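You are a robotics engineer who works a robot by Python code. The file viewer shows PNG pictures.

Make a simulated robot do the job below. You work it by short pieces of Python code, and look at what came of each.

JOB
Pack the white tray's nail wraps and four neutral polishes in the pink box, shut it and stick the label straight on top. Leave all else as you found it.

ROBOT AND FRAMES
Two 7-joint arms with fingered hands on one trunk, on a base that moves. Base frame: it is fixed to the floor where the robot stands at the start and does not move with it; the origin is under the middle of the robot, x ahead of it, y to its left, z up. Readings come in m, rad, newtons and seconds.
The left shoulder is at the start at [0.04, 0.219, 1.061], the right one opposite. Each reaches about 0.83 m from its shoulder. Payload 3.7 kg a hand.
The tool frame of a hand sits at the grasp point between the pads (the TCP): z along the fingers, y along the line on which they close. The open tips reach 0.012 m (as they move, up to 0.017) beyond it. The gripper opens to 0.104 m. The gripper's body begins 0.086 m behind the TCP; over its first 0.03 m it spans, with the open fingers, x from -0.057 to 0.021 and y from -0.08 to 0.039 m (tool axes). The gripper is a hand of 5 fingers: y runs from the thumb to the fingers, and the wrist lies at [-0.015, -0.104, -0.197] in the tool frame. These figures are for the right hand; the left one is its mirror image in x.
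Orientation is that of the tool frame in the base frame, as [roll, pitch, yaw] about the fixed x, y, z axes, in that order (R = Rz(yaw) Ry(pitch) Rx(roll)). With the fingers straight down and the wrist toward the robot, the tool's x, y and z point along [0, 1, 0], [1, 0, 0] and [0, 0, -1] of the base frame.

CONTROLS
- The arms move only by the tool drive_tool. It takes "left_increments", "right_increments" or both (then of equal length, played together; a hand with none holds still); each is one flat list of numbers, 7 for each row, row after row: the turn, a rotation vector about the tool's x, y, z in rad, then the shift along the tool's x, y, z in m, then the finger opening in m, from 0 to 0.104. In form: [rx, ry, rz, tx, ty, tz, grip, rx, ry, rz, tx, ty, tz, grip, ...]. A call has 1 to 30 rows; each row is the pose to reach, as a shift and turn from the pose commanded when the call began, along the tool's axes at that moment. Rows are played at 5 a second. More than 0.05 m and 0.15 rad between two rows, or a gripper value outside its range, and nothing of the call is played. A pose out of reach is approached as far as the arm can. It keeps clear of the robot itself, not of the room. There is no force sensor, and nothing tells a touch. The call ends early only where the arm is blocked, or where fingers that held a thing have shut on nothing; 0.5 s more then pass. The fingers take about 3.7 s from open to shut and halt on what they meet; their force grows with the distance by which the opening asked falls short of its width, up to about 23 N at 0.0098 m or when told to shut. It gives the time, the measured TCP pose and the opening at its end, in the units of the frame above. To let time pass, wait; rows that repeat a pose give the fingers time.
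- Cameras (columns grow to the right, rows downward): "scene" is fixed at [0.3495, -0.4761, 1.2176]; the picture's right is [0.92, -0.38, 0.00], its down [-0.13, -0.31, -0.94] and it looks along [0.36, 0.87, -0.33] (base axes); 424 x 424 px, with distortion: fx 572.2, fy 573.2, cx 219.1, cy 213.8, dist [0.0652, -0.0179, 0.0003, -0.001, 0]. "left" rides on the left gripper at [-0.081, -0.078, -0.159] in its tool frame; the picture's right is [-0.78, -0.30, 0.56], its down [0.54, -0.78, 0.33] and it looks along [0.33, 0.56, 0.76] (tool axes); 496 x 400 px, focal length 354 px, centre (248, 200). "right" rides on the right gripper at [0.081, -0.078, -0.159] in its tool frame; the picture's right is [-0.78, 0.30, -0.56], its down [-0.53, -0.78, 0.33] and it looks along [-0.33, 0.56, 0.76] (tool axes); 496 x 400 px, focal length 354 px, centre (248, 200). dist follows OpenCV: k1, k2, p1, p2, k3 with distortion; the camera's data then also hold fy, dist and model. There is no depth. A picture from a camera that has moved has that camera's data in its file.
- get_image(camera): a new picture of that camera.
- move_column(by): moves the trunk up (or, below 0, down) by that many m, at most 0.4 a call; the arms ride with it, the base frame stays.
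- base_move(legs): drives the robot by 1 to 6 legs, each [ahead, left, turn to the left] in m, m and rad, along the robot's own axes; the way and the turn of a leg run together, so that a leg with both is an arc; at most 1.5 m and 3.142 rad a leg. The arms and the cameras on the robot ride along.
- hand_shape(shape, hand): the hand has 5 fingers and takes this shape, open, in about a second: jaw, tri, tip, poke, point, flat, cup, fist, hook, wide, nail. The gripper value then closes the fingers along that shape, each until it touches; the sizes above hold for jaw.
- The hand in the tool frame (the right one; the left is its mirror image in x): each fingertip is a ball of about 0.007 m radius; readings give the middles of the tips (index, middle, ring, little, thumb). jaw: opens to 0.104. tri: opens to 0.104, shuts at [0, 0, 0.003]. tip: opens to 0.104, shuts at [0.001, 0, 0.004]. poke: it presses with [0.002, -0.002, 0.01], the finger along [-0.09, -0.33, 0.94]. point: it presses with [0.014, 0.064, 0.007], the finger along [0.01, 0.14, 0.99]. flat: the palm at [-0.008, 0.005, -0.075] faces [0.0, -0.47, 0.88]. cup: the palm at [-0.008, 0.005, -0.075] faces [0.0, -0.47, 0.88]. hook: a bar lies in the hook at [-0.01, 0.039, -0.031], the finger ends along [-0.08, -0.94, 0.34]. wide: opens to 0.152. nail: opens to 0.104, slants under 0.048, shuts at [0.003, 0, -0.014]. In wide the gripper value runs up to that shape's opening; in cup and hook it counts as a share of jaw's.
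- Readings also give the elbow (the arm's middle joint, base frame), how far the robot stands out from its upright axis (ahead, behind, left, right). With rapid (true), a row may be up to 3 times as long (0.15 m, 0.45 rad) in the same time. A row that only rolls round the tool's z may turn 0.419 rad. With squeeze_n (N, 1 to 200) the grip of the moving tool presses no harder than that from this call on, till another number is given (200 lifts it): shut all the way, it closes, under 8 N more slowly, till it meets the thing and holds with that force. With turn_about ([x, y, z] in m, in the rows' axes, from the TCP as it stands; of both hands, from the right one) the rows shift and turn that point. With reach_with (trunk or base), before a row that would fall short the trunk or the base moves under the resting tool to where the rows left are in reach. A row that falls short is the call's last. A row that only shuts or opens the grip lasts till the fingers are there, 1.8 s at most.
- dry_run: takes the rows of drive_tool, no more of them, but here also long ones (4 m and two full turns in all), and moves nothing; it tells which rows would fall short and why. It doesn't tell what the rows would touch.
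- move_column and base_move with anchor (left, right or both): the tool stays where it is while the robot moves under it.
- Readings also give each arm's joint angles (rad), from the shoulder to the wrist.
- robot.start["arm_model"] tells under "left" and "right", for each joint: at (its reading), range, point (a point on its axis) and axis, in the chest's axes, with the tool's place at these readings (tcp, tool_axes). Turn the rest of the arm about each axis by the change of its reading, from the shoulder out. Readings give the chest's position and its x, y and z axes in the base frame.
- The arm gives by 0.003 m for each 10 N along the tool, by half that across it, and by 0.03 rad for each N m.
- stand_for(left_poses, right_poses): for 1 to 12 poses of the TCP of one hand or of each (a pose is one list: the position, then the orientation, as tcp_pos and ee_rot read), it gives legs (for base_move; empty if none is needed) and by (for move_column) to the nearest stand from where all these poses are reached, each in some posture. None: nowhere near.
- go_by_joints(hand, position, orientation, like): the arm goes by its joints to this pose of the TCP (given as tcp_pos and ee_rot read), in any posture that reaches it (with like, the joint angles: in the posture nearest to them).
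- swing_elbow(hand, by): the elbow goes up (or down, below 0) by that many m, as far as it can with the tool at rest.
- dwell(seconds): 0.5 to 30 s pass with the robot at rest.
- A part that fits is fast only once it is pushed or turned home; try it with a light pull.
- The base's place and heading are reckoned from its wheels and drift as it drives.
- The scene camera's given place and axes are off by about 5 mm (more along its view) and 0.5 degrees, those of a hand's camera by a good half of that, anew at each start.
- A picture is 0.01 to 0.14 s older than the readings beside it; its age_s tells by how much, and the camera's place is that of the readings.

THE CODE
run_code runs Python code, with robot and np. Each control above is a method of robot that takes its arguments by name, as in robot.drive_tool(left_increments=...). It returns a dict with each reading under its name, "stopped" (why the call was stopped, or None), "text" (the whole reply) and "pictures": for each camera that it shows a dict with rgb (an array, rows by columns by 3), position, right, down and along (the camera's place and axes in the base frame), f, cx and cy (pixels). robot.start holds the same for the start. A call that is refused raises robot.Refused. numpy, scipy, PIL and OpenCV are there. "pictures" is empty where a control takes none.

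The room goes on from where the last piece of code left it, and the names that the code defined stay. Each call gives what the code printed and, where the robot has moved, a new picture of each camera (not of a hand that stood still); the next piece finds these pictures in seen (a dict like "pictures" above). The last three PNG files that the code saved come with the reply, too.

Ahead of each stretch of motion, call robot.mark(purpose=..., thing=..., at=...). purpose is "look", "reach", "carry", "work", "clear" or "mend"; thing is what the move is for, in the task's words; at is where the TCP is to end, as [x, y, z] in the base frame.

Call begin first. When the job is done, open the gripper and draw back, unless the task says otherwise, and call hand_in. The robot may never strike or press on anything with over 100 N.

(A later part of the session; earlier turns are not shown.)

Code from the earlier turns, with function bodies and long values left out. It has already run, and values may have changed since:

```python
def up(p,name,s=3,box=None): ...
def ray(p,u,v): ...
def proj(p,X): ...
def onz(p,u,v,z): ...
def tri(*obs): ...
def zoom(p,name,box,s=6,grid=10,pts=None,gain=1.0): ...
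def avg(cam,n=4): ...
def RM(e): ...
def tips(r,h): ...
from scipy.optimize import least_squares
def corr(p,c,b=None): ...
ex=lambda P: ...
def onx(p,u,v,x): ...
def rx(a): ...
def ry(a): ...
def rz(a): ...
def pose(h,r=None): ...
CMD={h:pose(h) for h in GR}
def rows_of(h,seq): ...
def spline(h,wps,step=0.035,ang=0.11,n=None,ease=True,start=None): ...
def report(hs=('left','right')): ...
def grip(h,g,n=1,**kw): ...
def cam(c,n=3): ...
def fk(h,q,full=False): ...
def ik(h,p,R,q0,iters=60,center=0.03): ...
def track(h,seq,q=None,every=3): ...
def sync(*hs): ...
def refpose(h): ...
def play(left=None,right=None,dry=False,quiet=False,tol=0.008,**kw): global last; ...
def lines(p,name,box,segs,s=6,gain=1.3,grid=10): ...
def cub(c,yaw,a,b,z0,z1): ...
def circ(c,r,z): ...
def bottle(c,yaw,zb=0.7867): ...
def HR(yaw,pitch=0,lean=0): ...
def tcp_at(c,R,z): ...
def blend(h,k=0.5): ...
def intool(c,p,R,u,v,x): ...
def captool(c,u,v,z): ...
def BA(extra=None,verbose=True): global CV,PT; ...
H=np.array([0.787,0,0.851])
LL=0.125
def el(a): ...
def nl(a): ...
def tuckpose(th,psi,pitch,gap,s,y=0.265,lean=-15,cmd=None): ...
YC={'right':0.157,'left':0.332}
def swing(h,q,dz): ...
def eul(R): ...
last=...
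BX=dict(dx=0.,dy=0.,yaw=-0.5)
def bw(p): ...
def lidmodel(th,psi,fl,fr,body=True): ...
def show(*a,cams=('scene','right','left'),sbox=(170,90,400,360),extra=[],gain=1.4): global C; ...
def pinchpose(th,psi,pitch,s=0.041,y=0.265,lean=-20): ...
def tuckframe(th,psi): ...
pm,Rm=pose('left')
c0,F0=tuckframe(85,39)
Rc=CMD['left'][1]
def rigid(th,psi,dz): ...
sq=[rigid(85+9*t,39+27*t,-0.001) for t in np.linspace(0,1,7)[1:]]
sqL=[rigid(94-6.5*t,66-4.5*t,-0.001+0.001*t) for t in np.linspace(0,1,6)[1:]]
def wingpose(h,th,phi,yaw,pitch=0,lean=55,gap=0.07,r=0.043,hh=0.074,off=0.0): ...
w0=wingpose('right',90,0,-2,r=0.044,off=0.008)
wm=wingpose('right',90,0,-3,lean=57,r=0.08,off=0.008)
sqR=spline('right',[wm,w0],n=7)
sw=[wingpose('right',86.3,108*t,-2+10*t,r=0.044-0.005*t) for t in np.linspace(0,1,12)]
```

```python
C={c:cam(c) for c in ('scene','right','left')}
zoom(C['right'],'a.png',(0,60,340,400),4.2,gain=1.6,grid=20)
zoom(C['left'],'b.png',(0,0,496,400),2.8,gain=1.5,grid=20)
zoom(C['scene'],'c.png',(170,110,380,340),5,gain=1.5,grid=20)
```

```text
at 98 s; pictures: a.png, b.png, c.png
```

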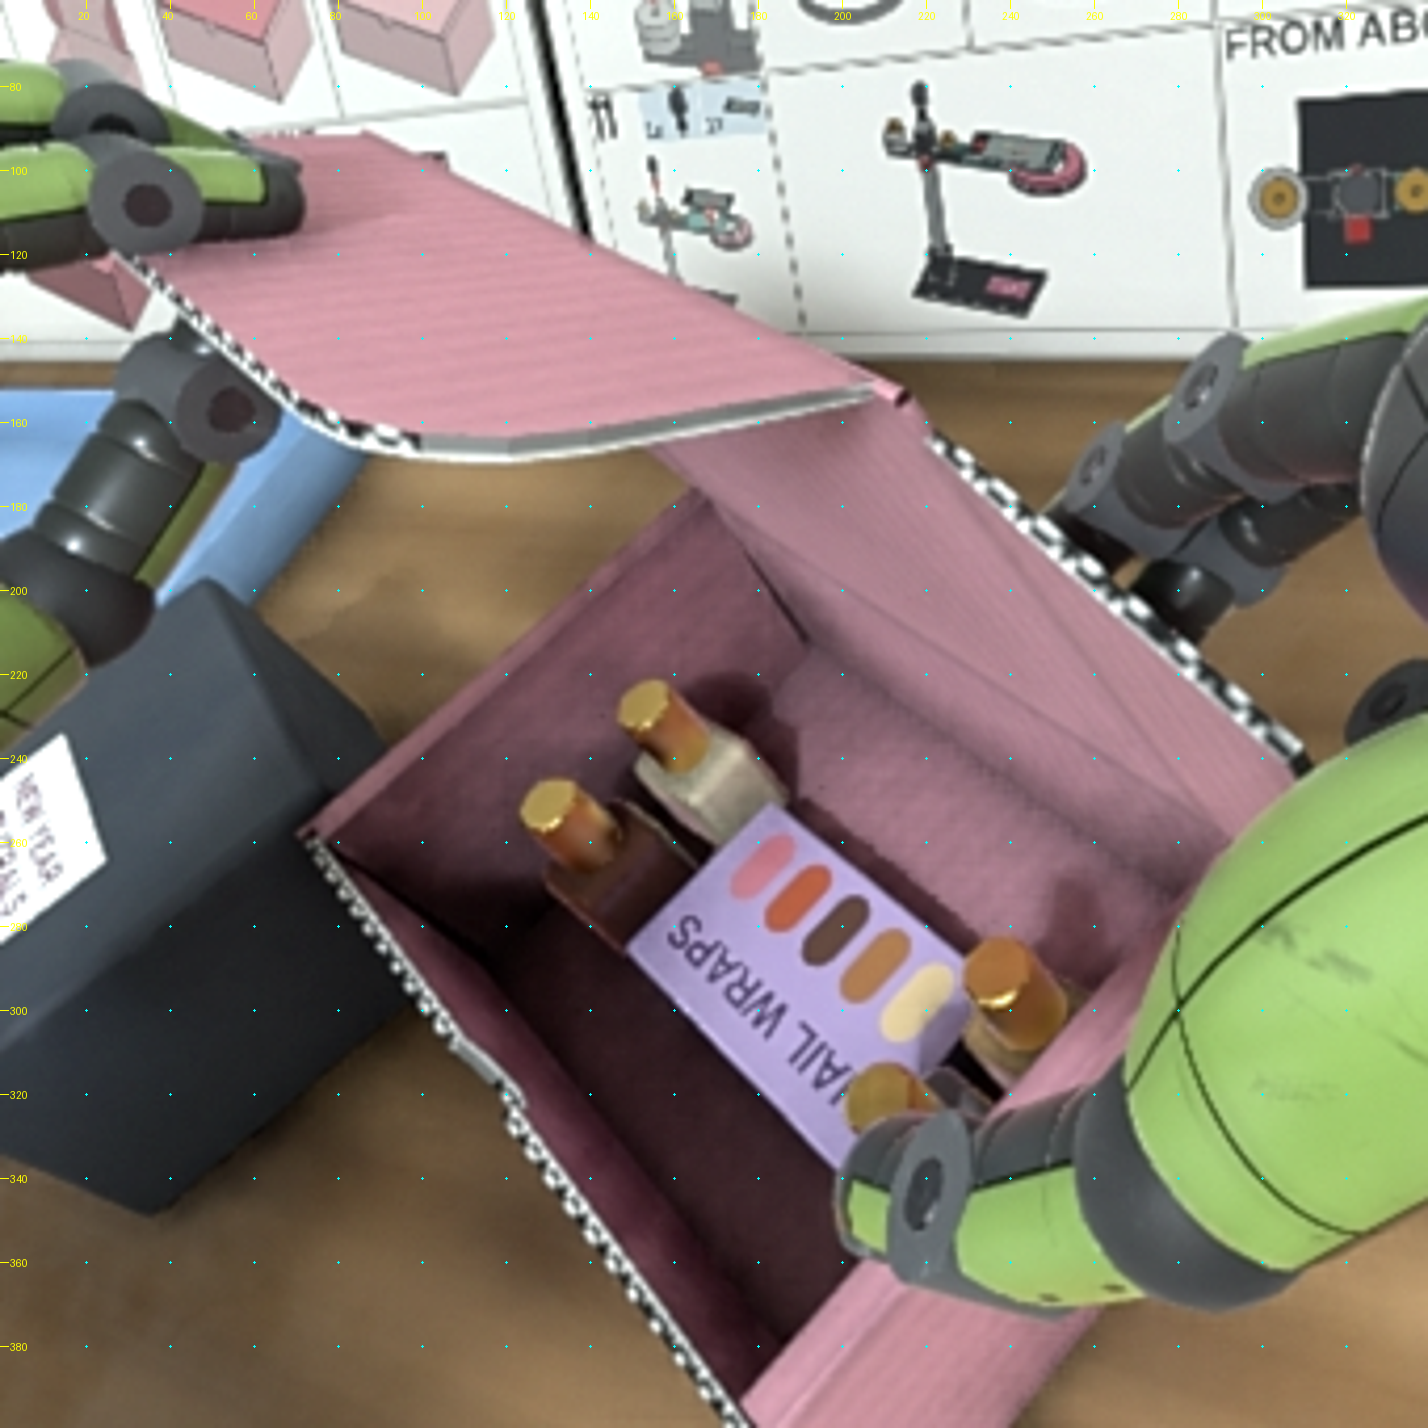

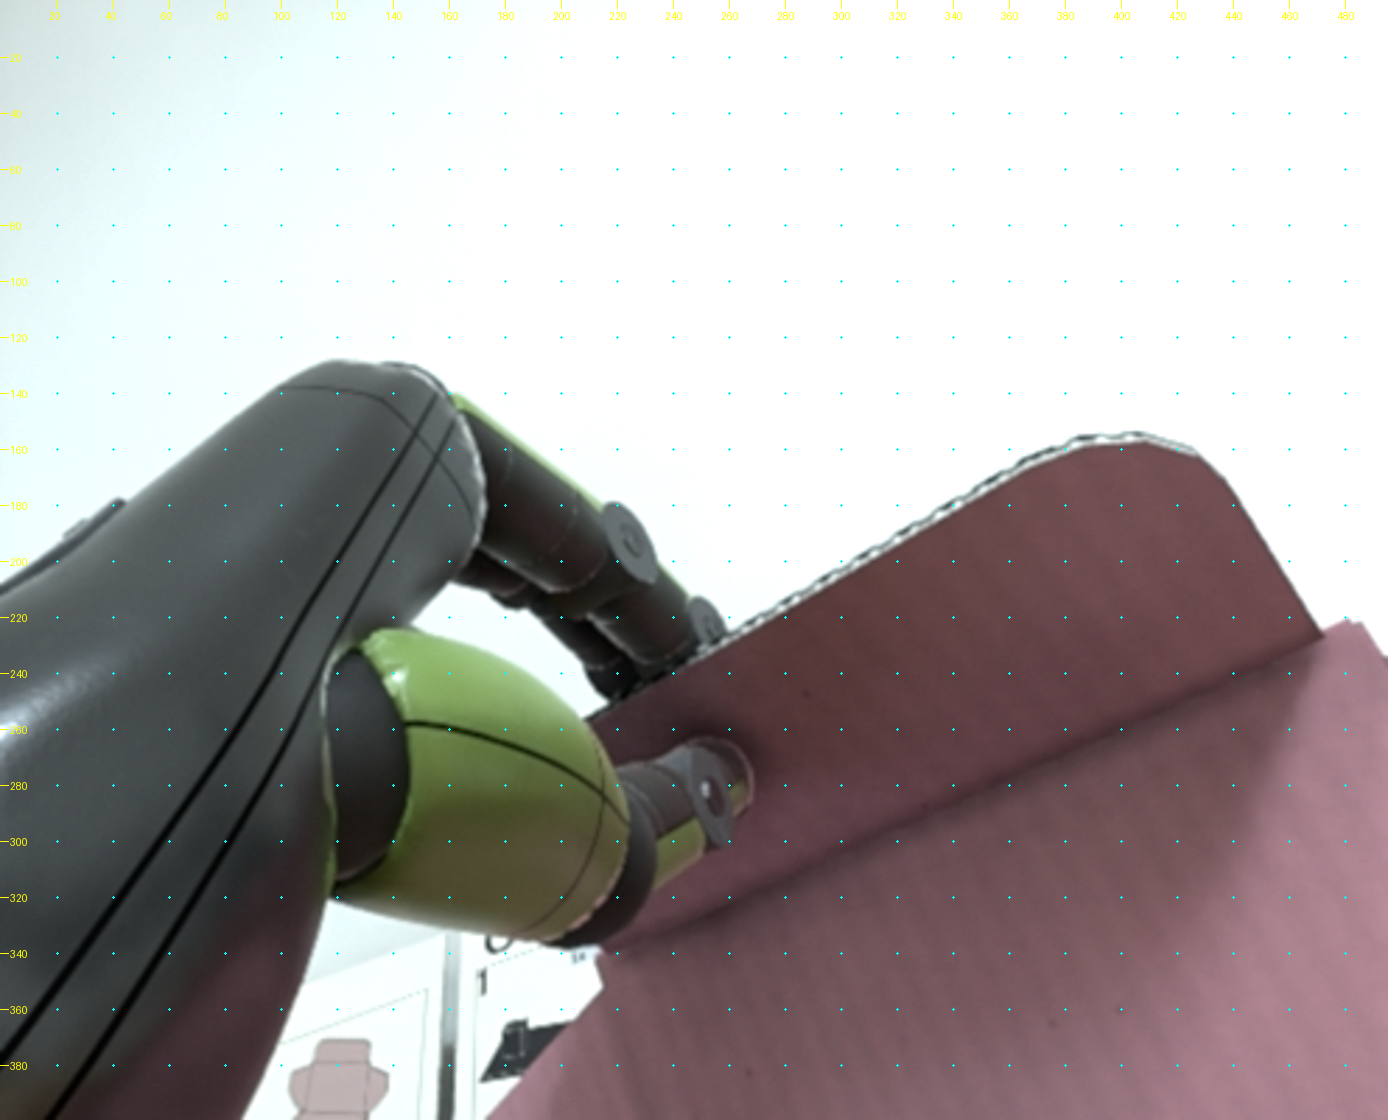

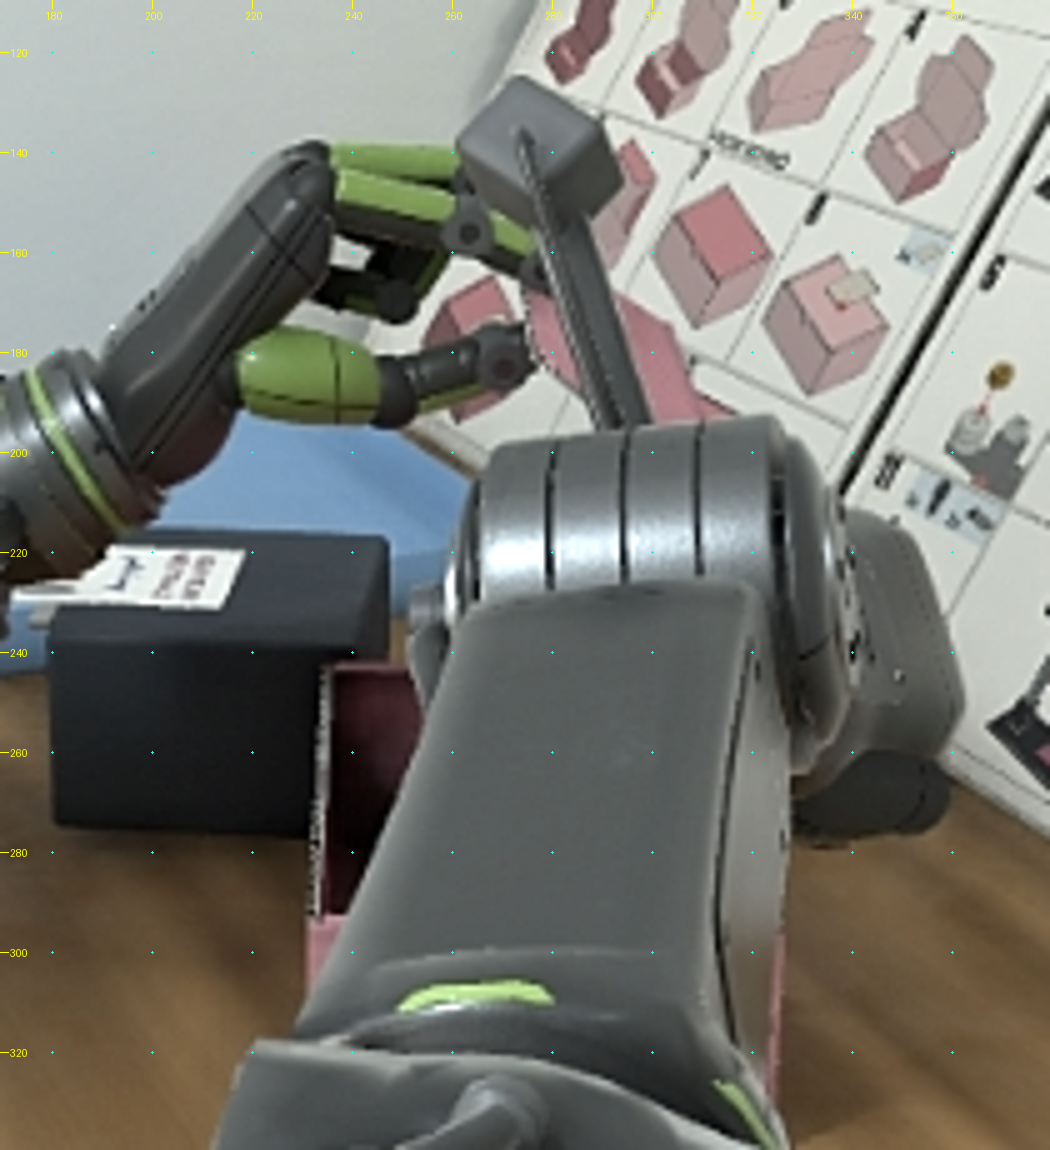

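```python
def keypts(x):
    dx,dy,yaw,th,psi,fl,fr,dz,ra,rb=x
    Y=lambda y:np.array([0,y,0.]); Cc=H+LL*el(th); yr,yl=YC['right'],YC['left']; K={}
    for n,(a,b) in dict(FL=(.6585,.345),FR=(.6585,.145),BL=(.7885,.345),BR=(.7885,.145)).items(): K[n+'t']=[a,b,.852];K[n+'b']=[a,b,.7833]
    K['BLi']=[.7855,.335,.7862];K['nL']=[.6597,.2573,.8517];K['nR']=[.6597,.233,.8517]
    K['cR']=Cc+Y(yr);K['cL']=Cc+Y(yl)
    K['tR']=Cc+Y(yr+.026)+.061*el(th-psi);K['tL']=Cc+Y(yl-.026)+.061*el(th-psi)
    for y,s,f,n in((yr,-1,fr,'R'),(yl,1,fl,'L')):
        f=np.radians(f); e=np.cos(f)*Y(s)-np.sin(f)*nl(th)
        K['w'+n+'2']=H+Y(y)+.058*e+.098*el(th);K['w'+n+'1']=H+Y(y)+.058*e+.055*el(th)
    R=rz(yaw)@rx(ra)@ry(rb); o=np.array([.723,.245,.7833])
    return {n:R@(np.array(v)-o)+o+[dx,dy,dz] for n,v in K.items()}
def fitbox(obs,x0,sig=(.05,.05,30,30,30,30,30,.002,1.5,1.5),setbx=True):
    x0=np.array(x0,float)
    def f(x):
        K=keypts(x); return np.r_[np.ravel([proj(C[c],K[n])[0]-uv for c,n,uv in obs]),(x-x0)/sig]
    s=least_squares(f,x0,x_scale=sig); print(dict(zip('dx dy yaw th psi fl fr dz ra rb'.split(),np.round(s.x,4).tolist())));print(np.round(s.fun[:2*len(obs)],1))
    if setbx: BX.update(dx=s.x[0],dy=s.x[1],yaw=s.x[2])
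    return s.x
obs=[('right','FLt',(70,257.5)),('right','BLt',(165,176)),('right','BLi',(192,212.5)),('right','nL',(107,305)),('right','nR',(121.5,324)),('right','cR',(214.5,154)),('right','cL',(104,97)),('right','wR2',(310,239.5)),('right','tR',(76,158)),
('scene','FLt',(234.5,242)),('scene','FRt',(232,293)),('left','cR',(485,221)),('left','cL',(213,341))]
x=fitbox(obs,[0.02,0.01,-25,85,60,0,35,0,0,0])
print(keypts(x))
DISP=[onz(CV['L1'],*uv,0.855) for uv in [(361,46),(252.5,79),(356,155)]]; print('disp',DISP,onz(CV['L1'],383,92,.7833),onz(CV['L1'],380,186,.7833))
show(*x[3:7],cams=('scene','right'))
```

```text
{'dx': 0.0155, 'dy': 0.0078, 'yaw': -25.7131, 'th': 81.6991, 'psi': 50.9537, 'fl': -0.0, 'fr': 6.7208, 'dz': -0.0014, 'ra': -0.6602, 'rb': 1.4802}
[  0.8  -0.3   3.3  -1.1   3.5   4.    0.1   1.5  -2.2  -0.1   1.9   0.2 -13.3  -4.3  -1.   -0.9  -0.3   0.    1.2   0.   -0.5   0.8  -0.6   2.8
   7.6   1.9]
{'FLt': array([0.7258, 0.3708, 0.8511]), 'FLb': array([0.7238, 0.3709, 0.7824]), 'FRt': array([0.639 , 0.1906, 0.8534]), 'FRb': array([0.6371, 0.1907, 0.7847]), 'BLt': array([0.8428, 0.3144, 0.8477]), 'BLb': array([0.8409, 0.3145, 0.7791]), 'BRt': array([0.7561, 0.1342, 0.85  ]), 'BRb': array([0.7541, 0.1343, 0.7814]), 'BLi': array([0.8339, 0.3067, 0.7822]), 'nL': array([0.6888, 0.2913, 0.8518]), 'nR': array([0.6783, 0.2694, 0.852 ]), 'cR': array([0.7472, 0.1534, 0.973 ]), 'cL': array([0.8231, 0.3111, 0.971 ]), 'tR': array([0.7121, 0.1996, 1.0053]), 'tL': array([0.7655, 0.3104, 1.0039]), 'wR2': array([0.7188, 0.1028, 0.9461]), 'wR1': array([0.7232, 0.1001, 0.9034]), 'wL2': array([0.851 , 0.3616, 0.9436]), 'wL1': array([0.8554, 0.359 , 0.9009])}
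disp [array([0.734 , 0.3693, 0.855 ]), array([0.794 , 0.4709, 0.855 ]), array([0.6396, 0.4239, 0.855 ])] [0.7321 0.369  0.7833] [0.6404 0.4232 0.7833]
at 98 s; pictures: a.png, b.png
```

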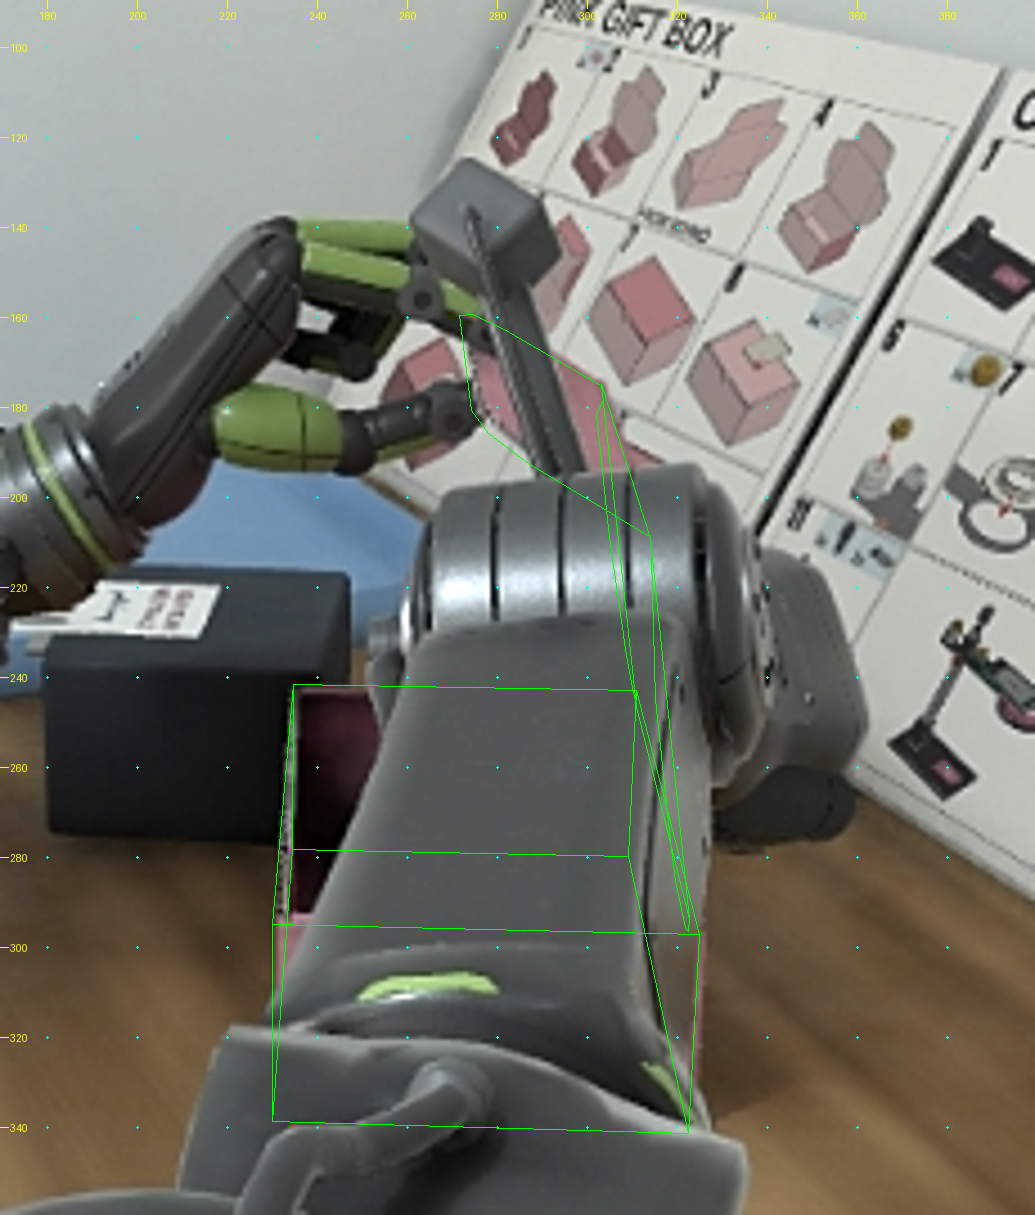

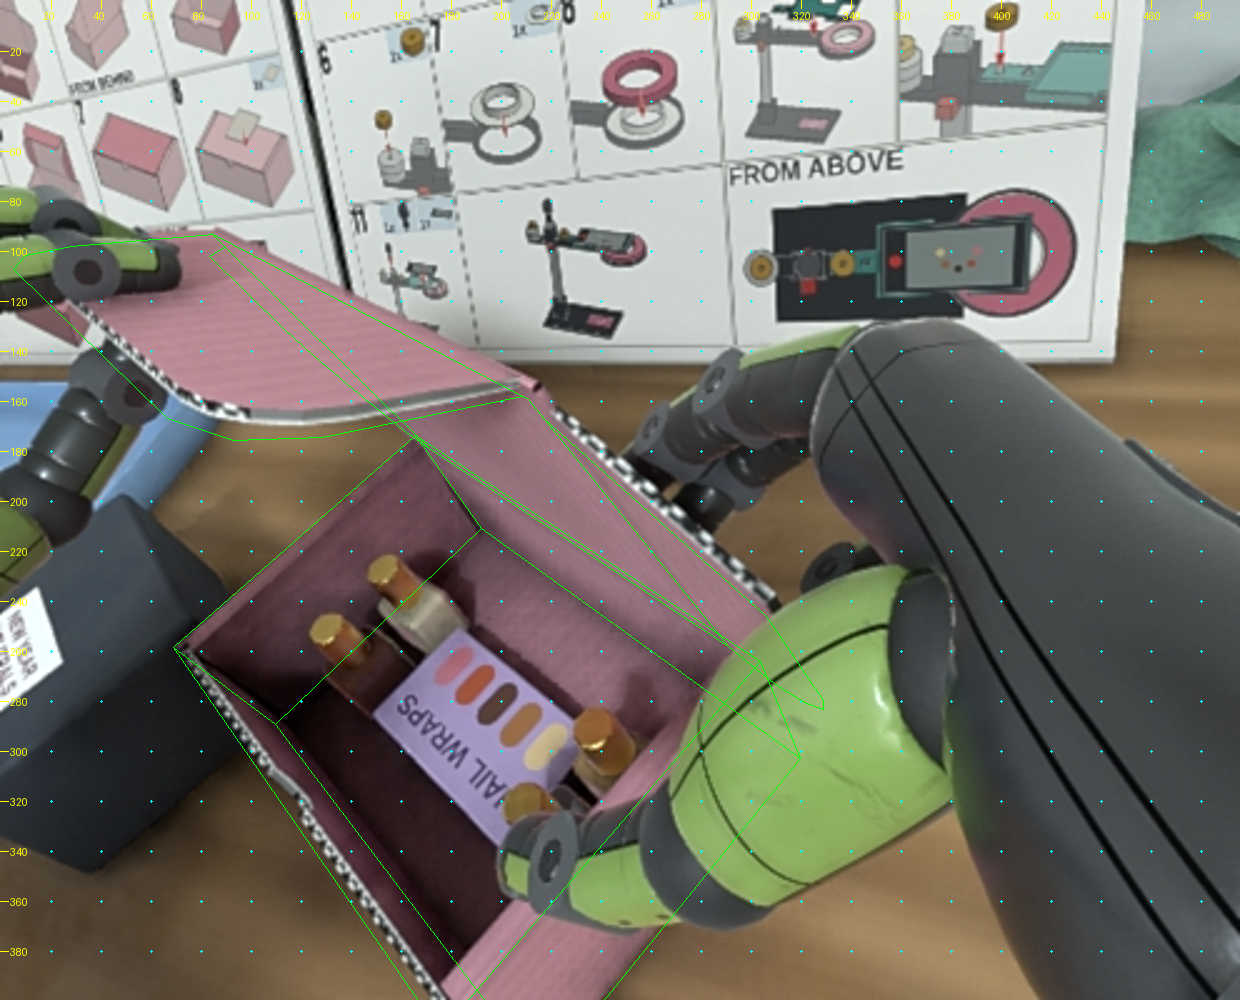

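```python
Rr=HR(-2,0,55)
def thumbat(p,R,g): return (np.array(p)-R@[0,-g/2-0.0075,0.003],R,g)
p0,R0_=CMD['right']
sq=spline('right',[(p0+[0.012,-0.016,0],R0_,0.068),thumbat([0.724,0.129,0.925],Rr,0.05),thumbat([0.752,0.1265,0.925],Rr,0.045),thumbat([0.778,0.128,0.925],Rr,0.045)],step=0.011,ease=False)
robot.mark(purpose="mend",thing="pink box",at=list(map(float,sq[-1][0])))
play(right=sq,tol=0.006); report(['left'])
BX.update(dx=0.016,dy=0.0,yaw=-5)
show(86,55,0,0,cams=('scene','right'))
```

```text
>> right joints allow a turn about the tool's z of: [1.571, -0.349]
right tcp [0.8076 0.125  0.9264] err mm [-0.3  0.5 -0.3] rot err [ 0.2 -0.1 -0.1] gap 0.0473 q [1.356, 0.644, -1.325, 1.381, -1.618, 0.557, -2.129] elbow [0.4589, -0.2178, 1.0058]
left tcp [0.7579 0.2674 0.9921] err mm [ 1.   0.7 -0. ] rot err [ 0.2 -0.   0.2] gap 0.0013 q [0.899, 0.724, -1.196, 1.873, -1.176, -0.834, 2.115] elbow [0.4024, 0.5922, 0.9096]
at 101 s; pictures: scene, right, a.png, b.png
```

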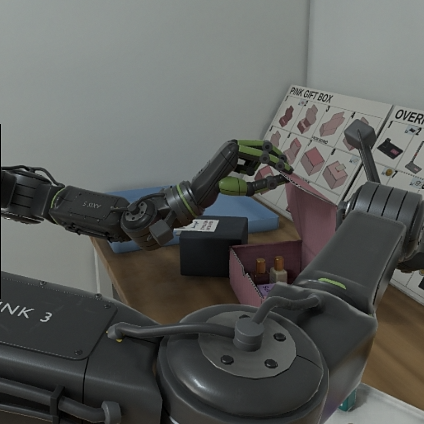

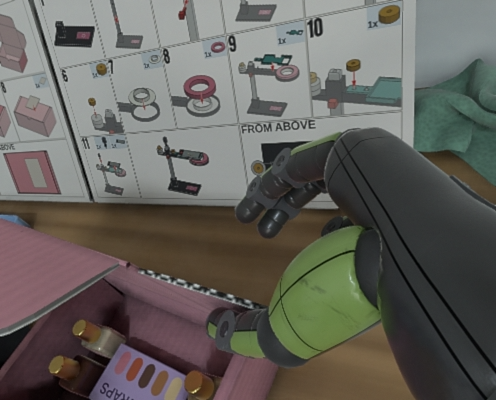

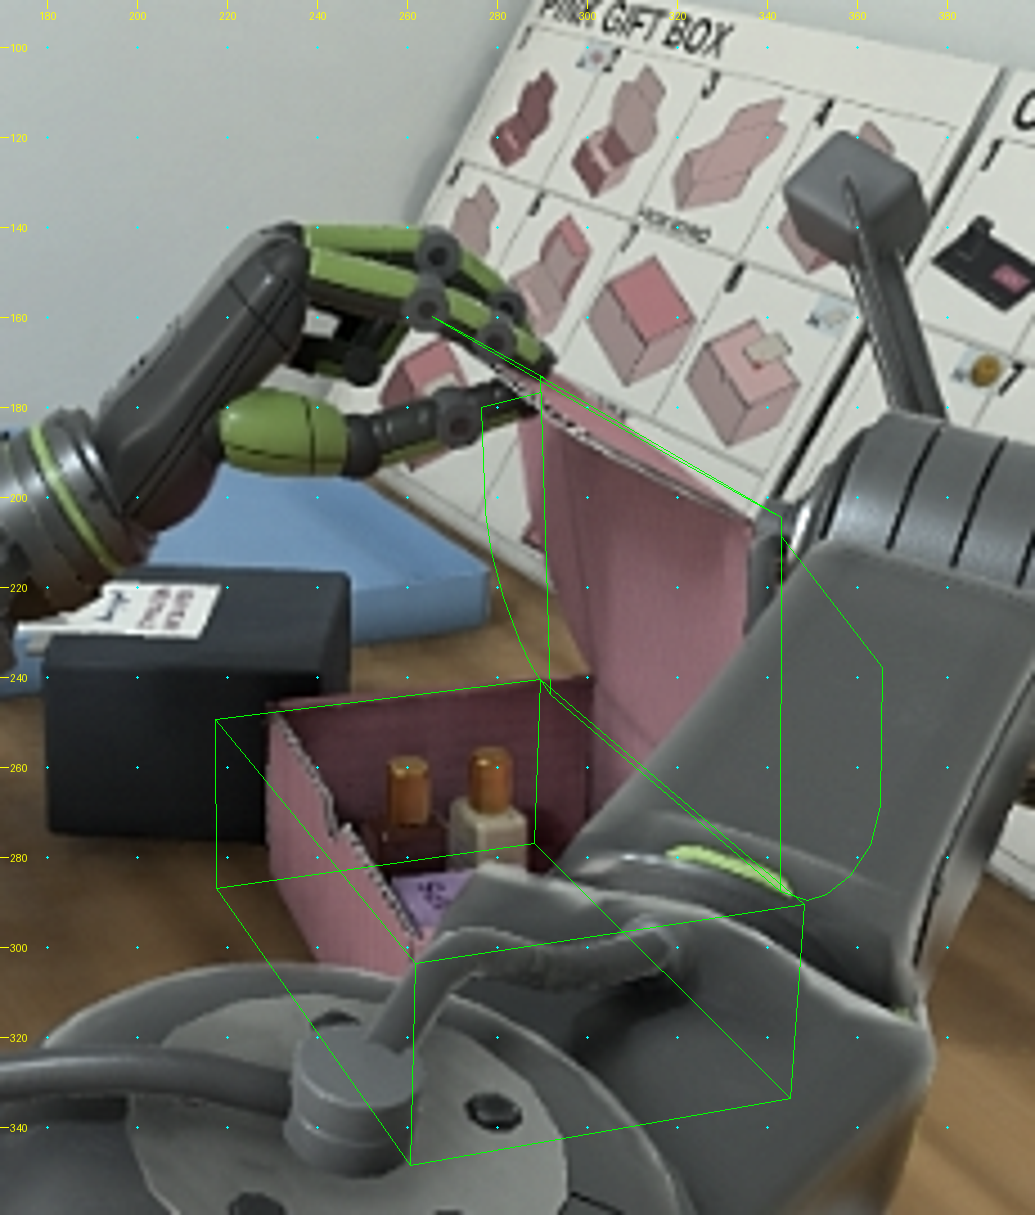

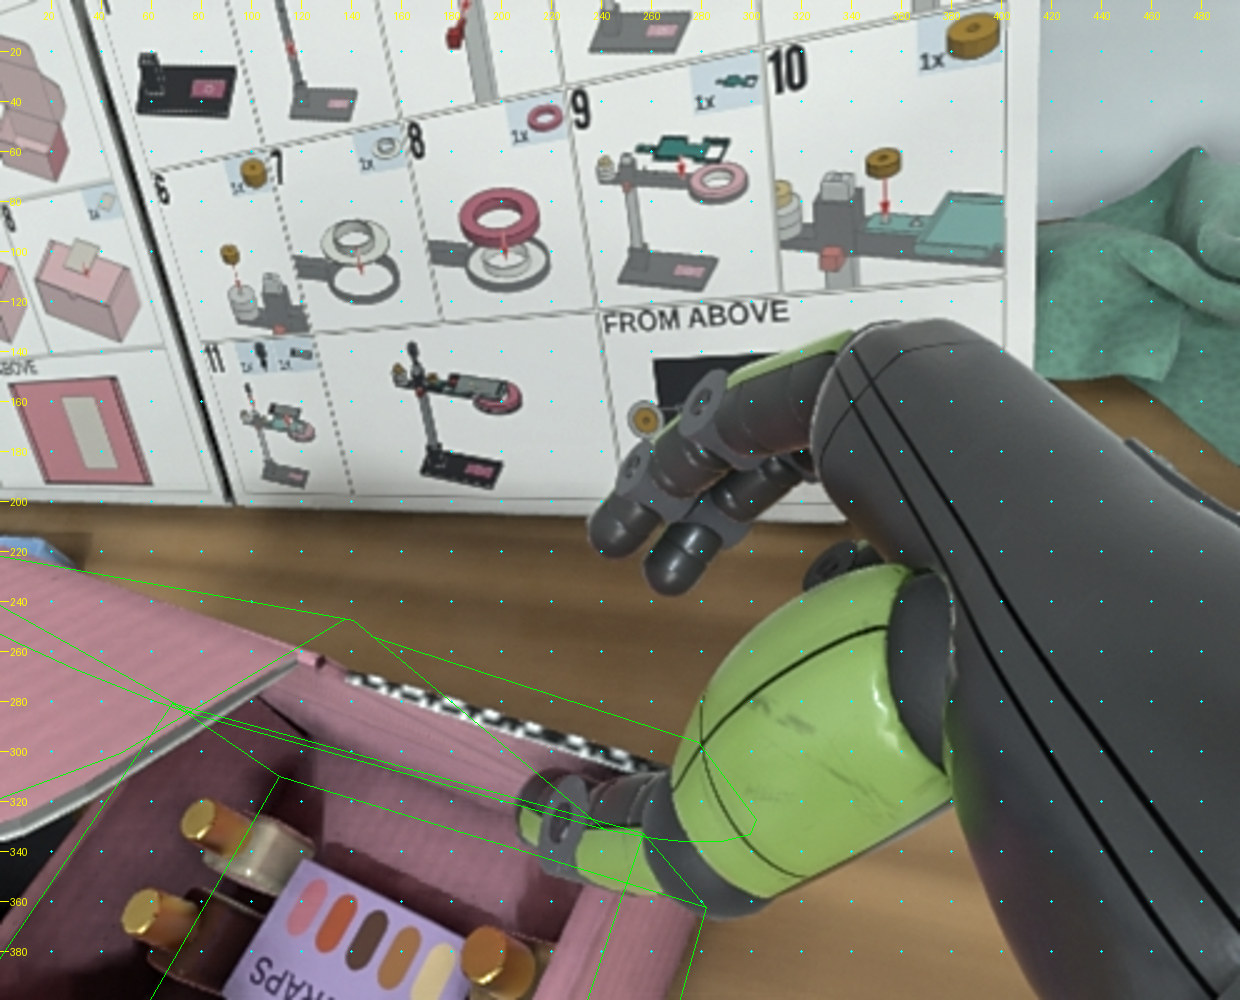

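```python
C={c:cam(c) for c in ('scene','right','left')}
zoom(C['right'],'a.png',(0,200,300,400),4.8,gain=1.6,grid=10)
zoom(C['left'],'b.png',(150,130,496,400),4,gain=1.5,grid=20)
zoom(C['scene'],'c.png',(170,140,350,310),7.5,gain=1.5,grid=10)
```

```text
at 101 s; pictures: a.png, b.png, c.png
```

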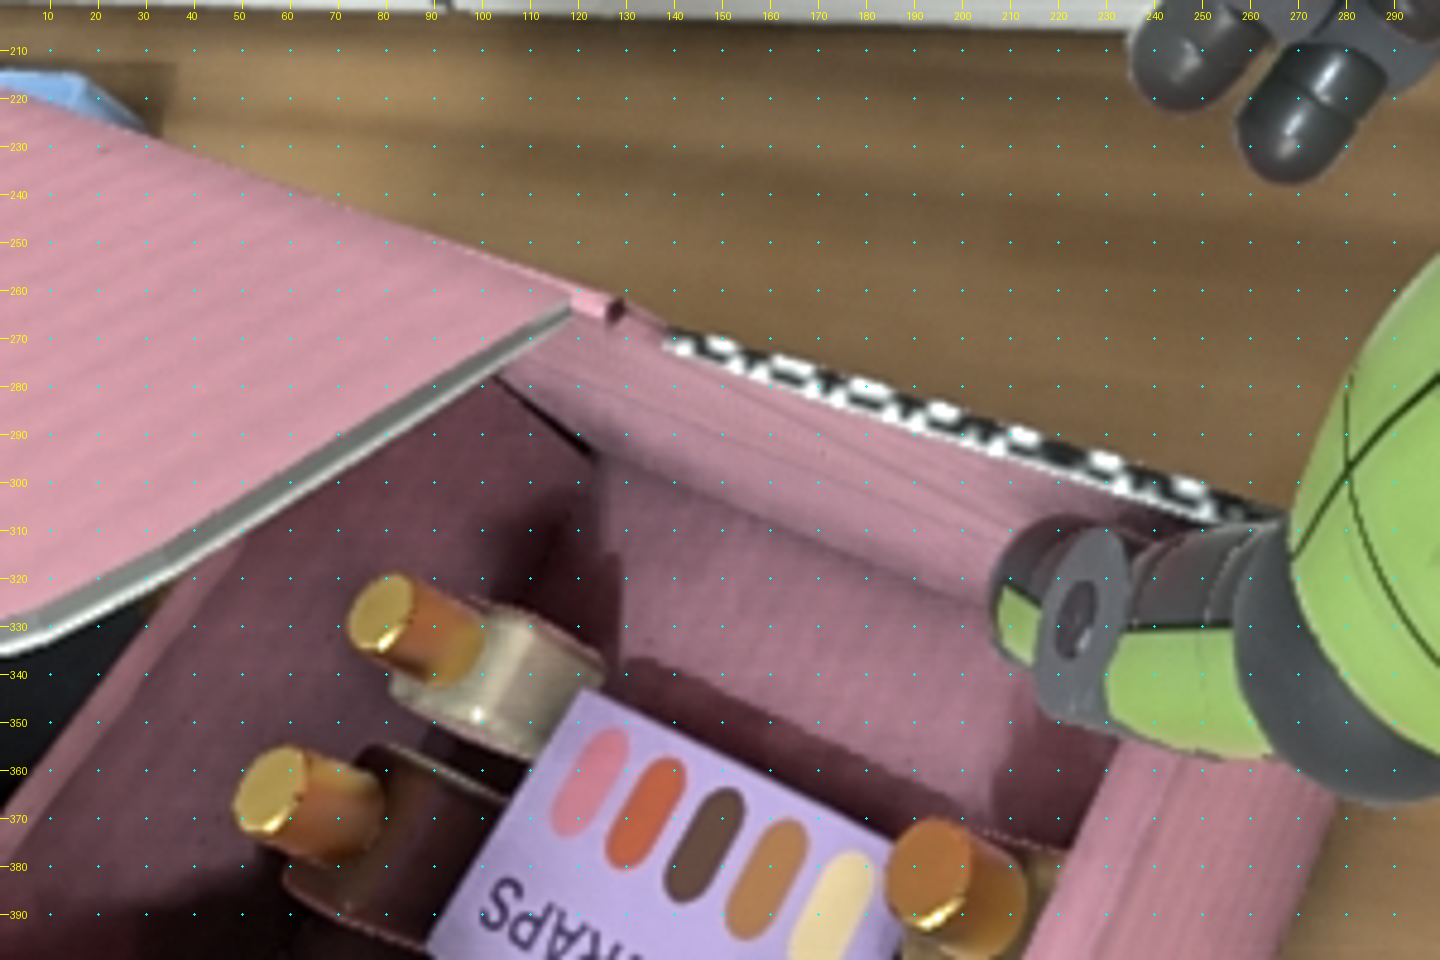

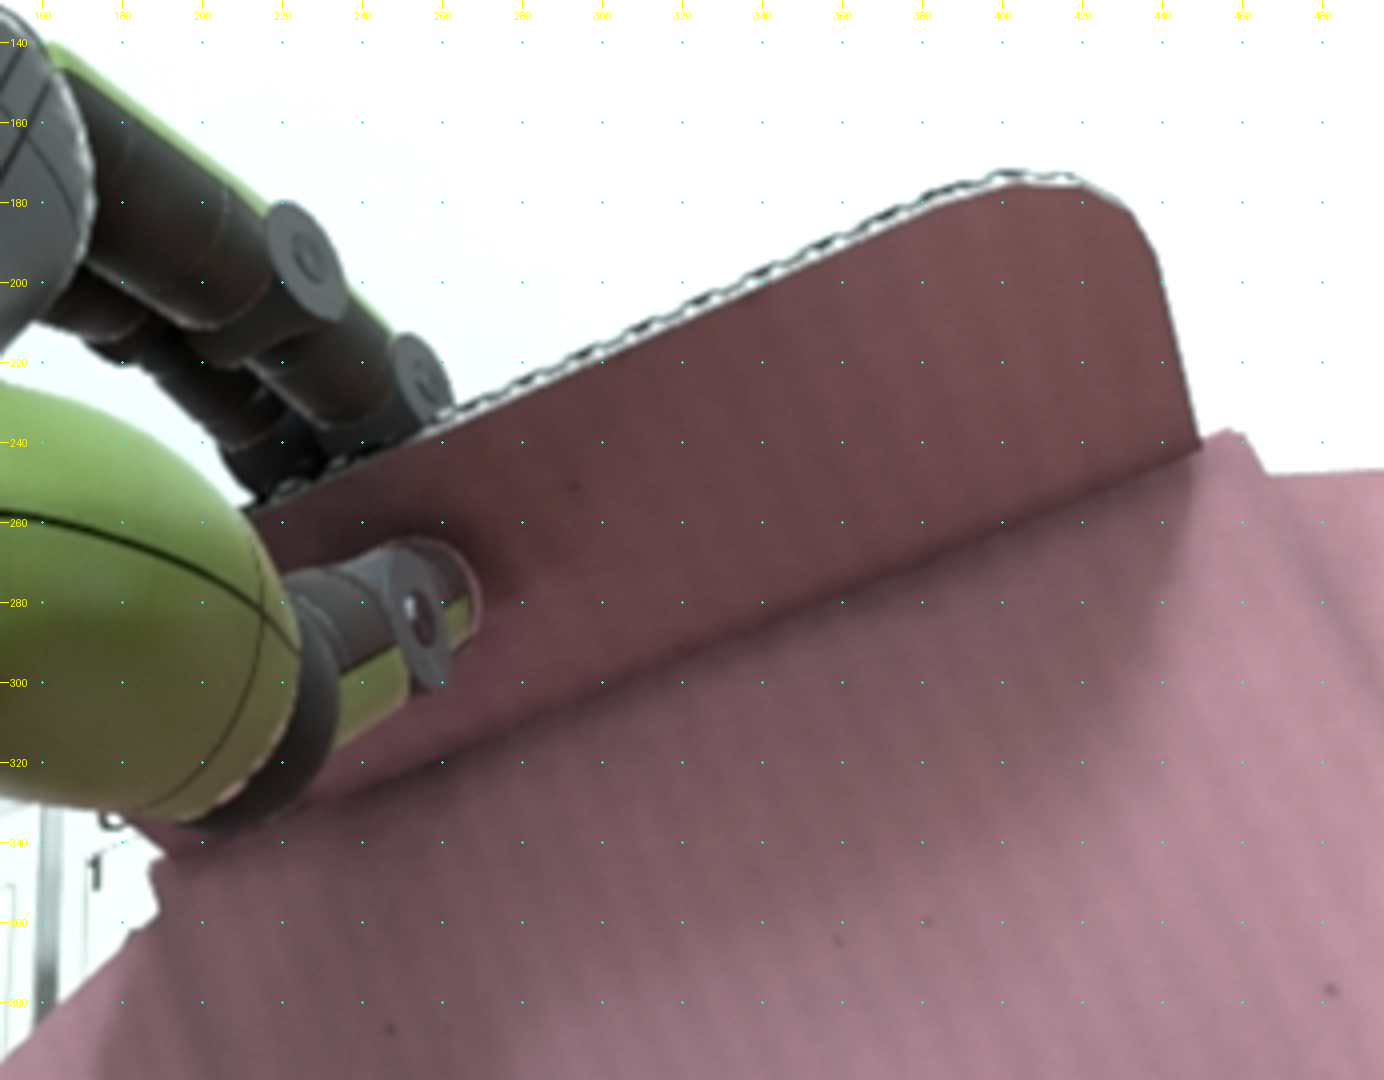

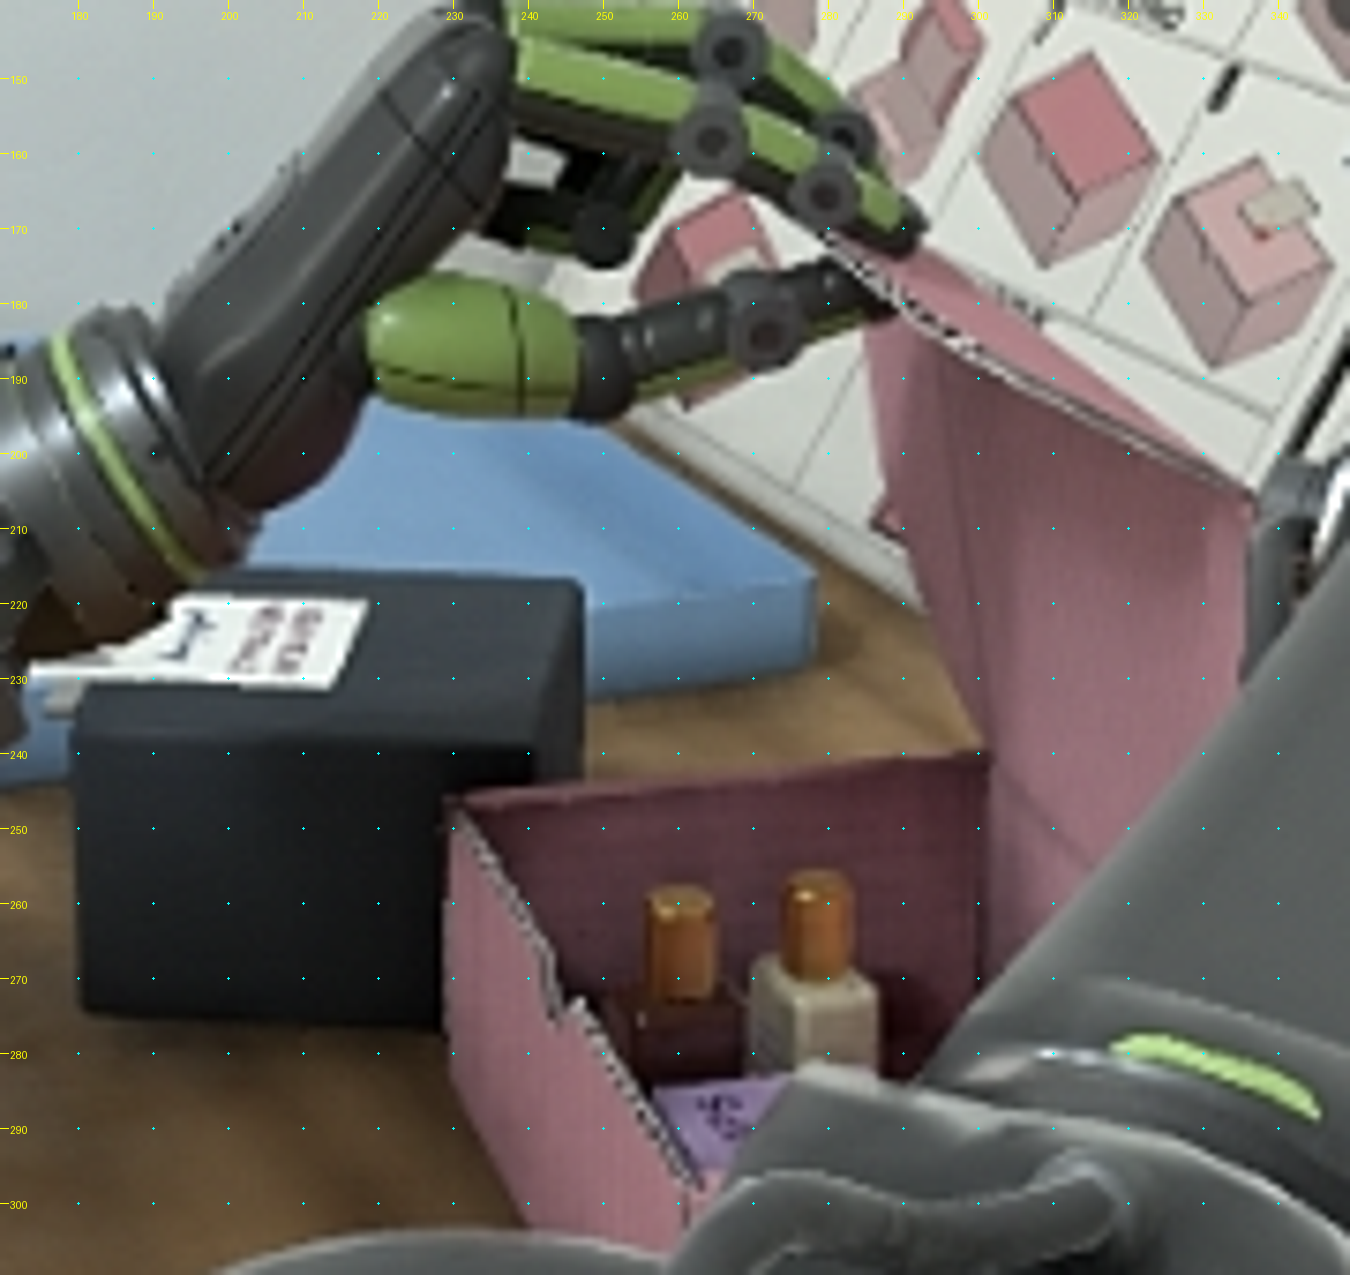

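```python
obs=[('right','BLi',(123.5,296)),('right','cR',(128,263.5)),
('scene','FLt',(228.7,245.3)),('scene','FLb',(229,282)),('scene','FRt',(262,298.5)),('scene','BLt',(300.5,239)),('scene','nL',(242.5,266.5)),('scene','nR',(246.5,273)),('scene','cR',(336.5,206)),('left','cR',(459,237)),('left','cL',(186,346)),('left','tR',(385,178))]
x=fitbox(obs,[0.03,0.01,-10,78,50,0,0,0,0,0])
print({k:v for k,v in keypts(x).items() if k in('cR','cL','wR2','wR1','FLt','FRt','BRt','BLt')})
show(*x[3:7],cams=('scene','right'))
```

```text
{'dx': 0.0305, 'dy': 0.0058, 'yaw': -9.5118, 'th': 78.8903, 'psi': 49.7174, 'fl': -0.0, 'fr': 0.0, 'dz': -0.0003, 'ra': -0.0741, 'rb': 0.2543}
[ 0.9 -0.2 -0.2  0.6 -0.7  0.1 -1.2  0.5  0.9  0.3  0.2  0.2 -0.2 -0.3 -0.  -0.4 -0.2 -0.1 -1.5  1.   1.  -0.8  0.5 -0.4]
{'FLt': array([0.7067, 0.3601, 0.8518]), 'FRt': array([0.6737, 0.1628, 0.8521]), 'BLt': array([0.835 , 0.3386, 0.8512]), 'BRt': array([0.8019, 0.1414, 0.8515]), 'cR': array([0.7792, 0.1575, 0.9732]), 'cL': array([0.8081, 0.3301, 0.973 ]), 'wR2': array([0.7746, 0.0994, 0.9468]), 'wR1': array([0.7826, 0.098 , 0.9046])}
at 101 s; pictures: a.png, b.png
```

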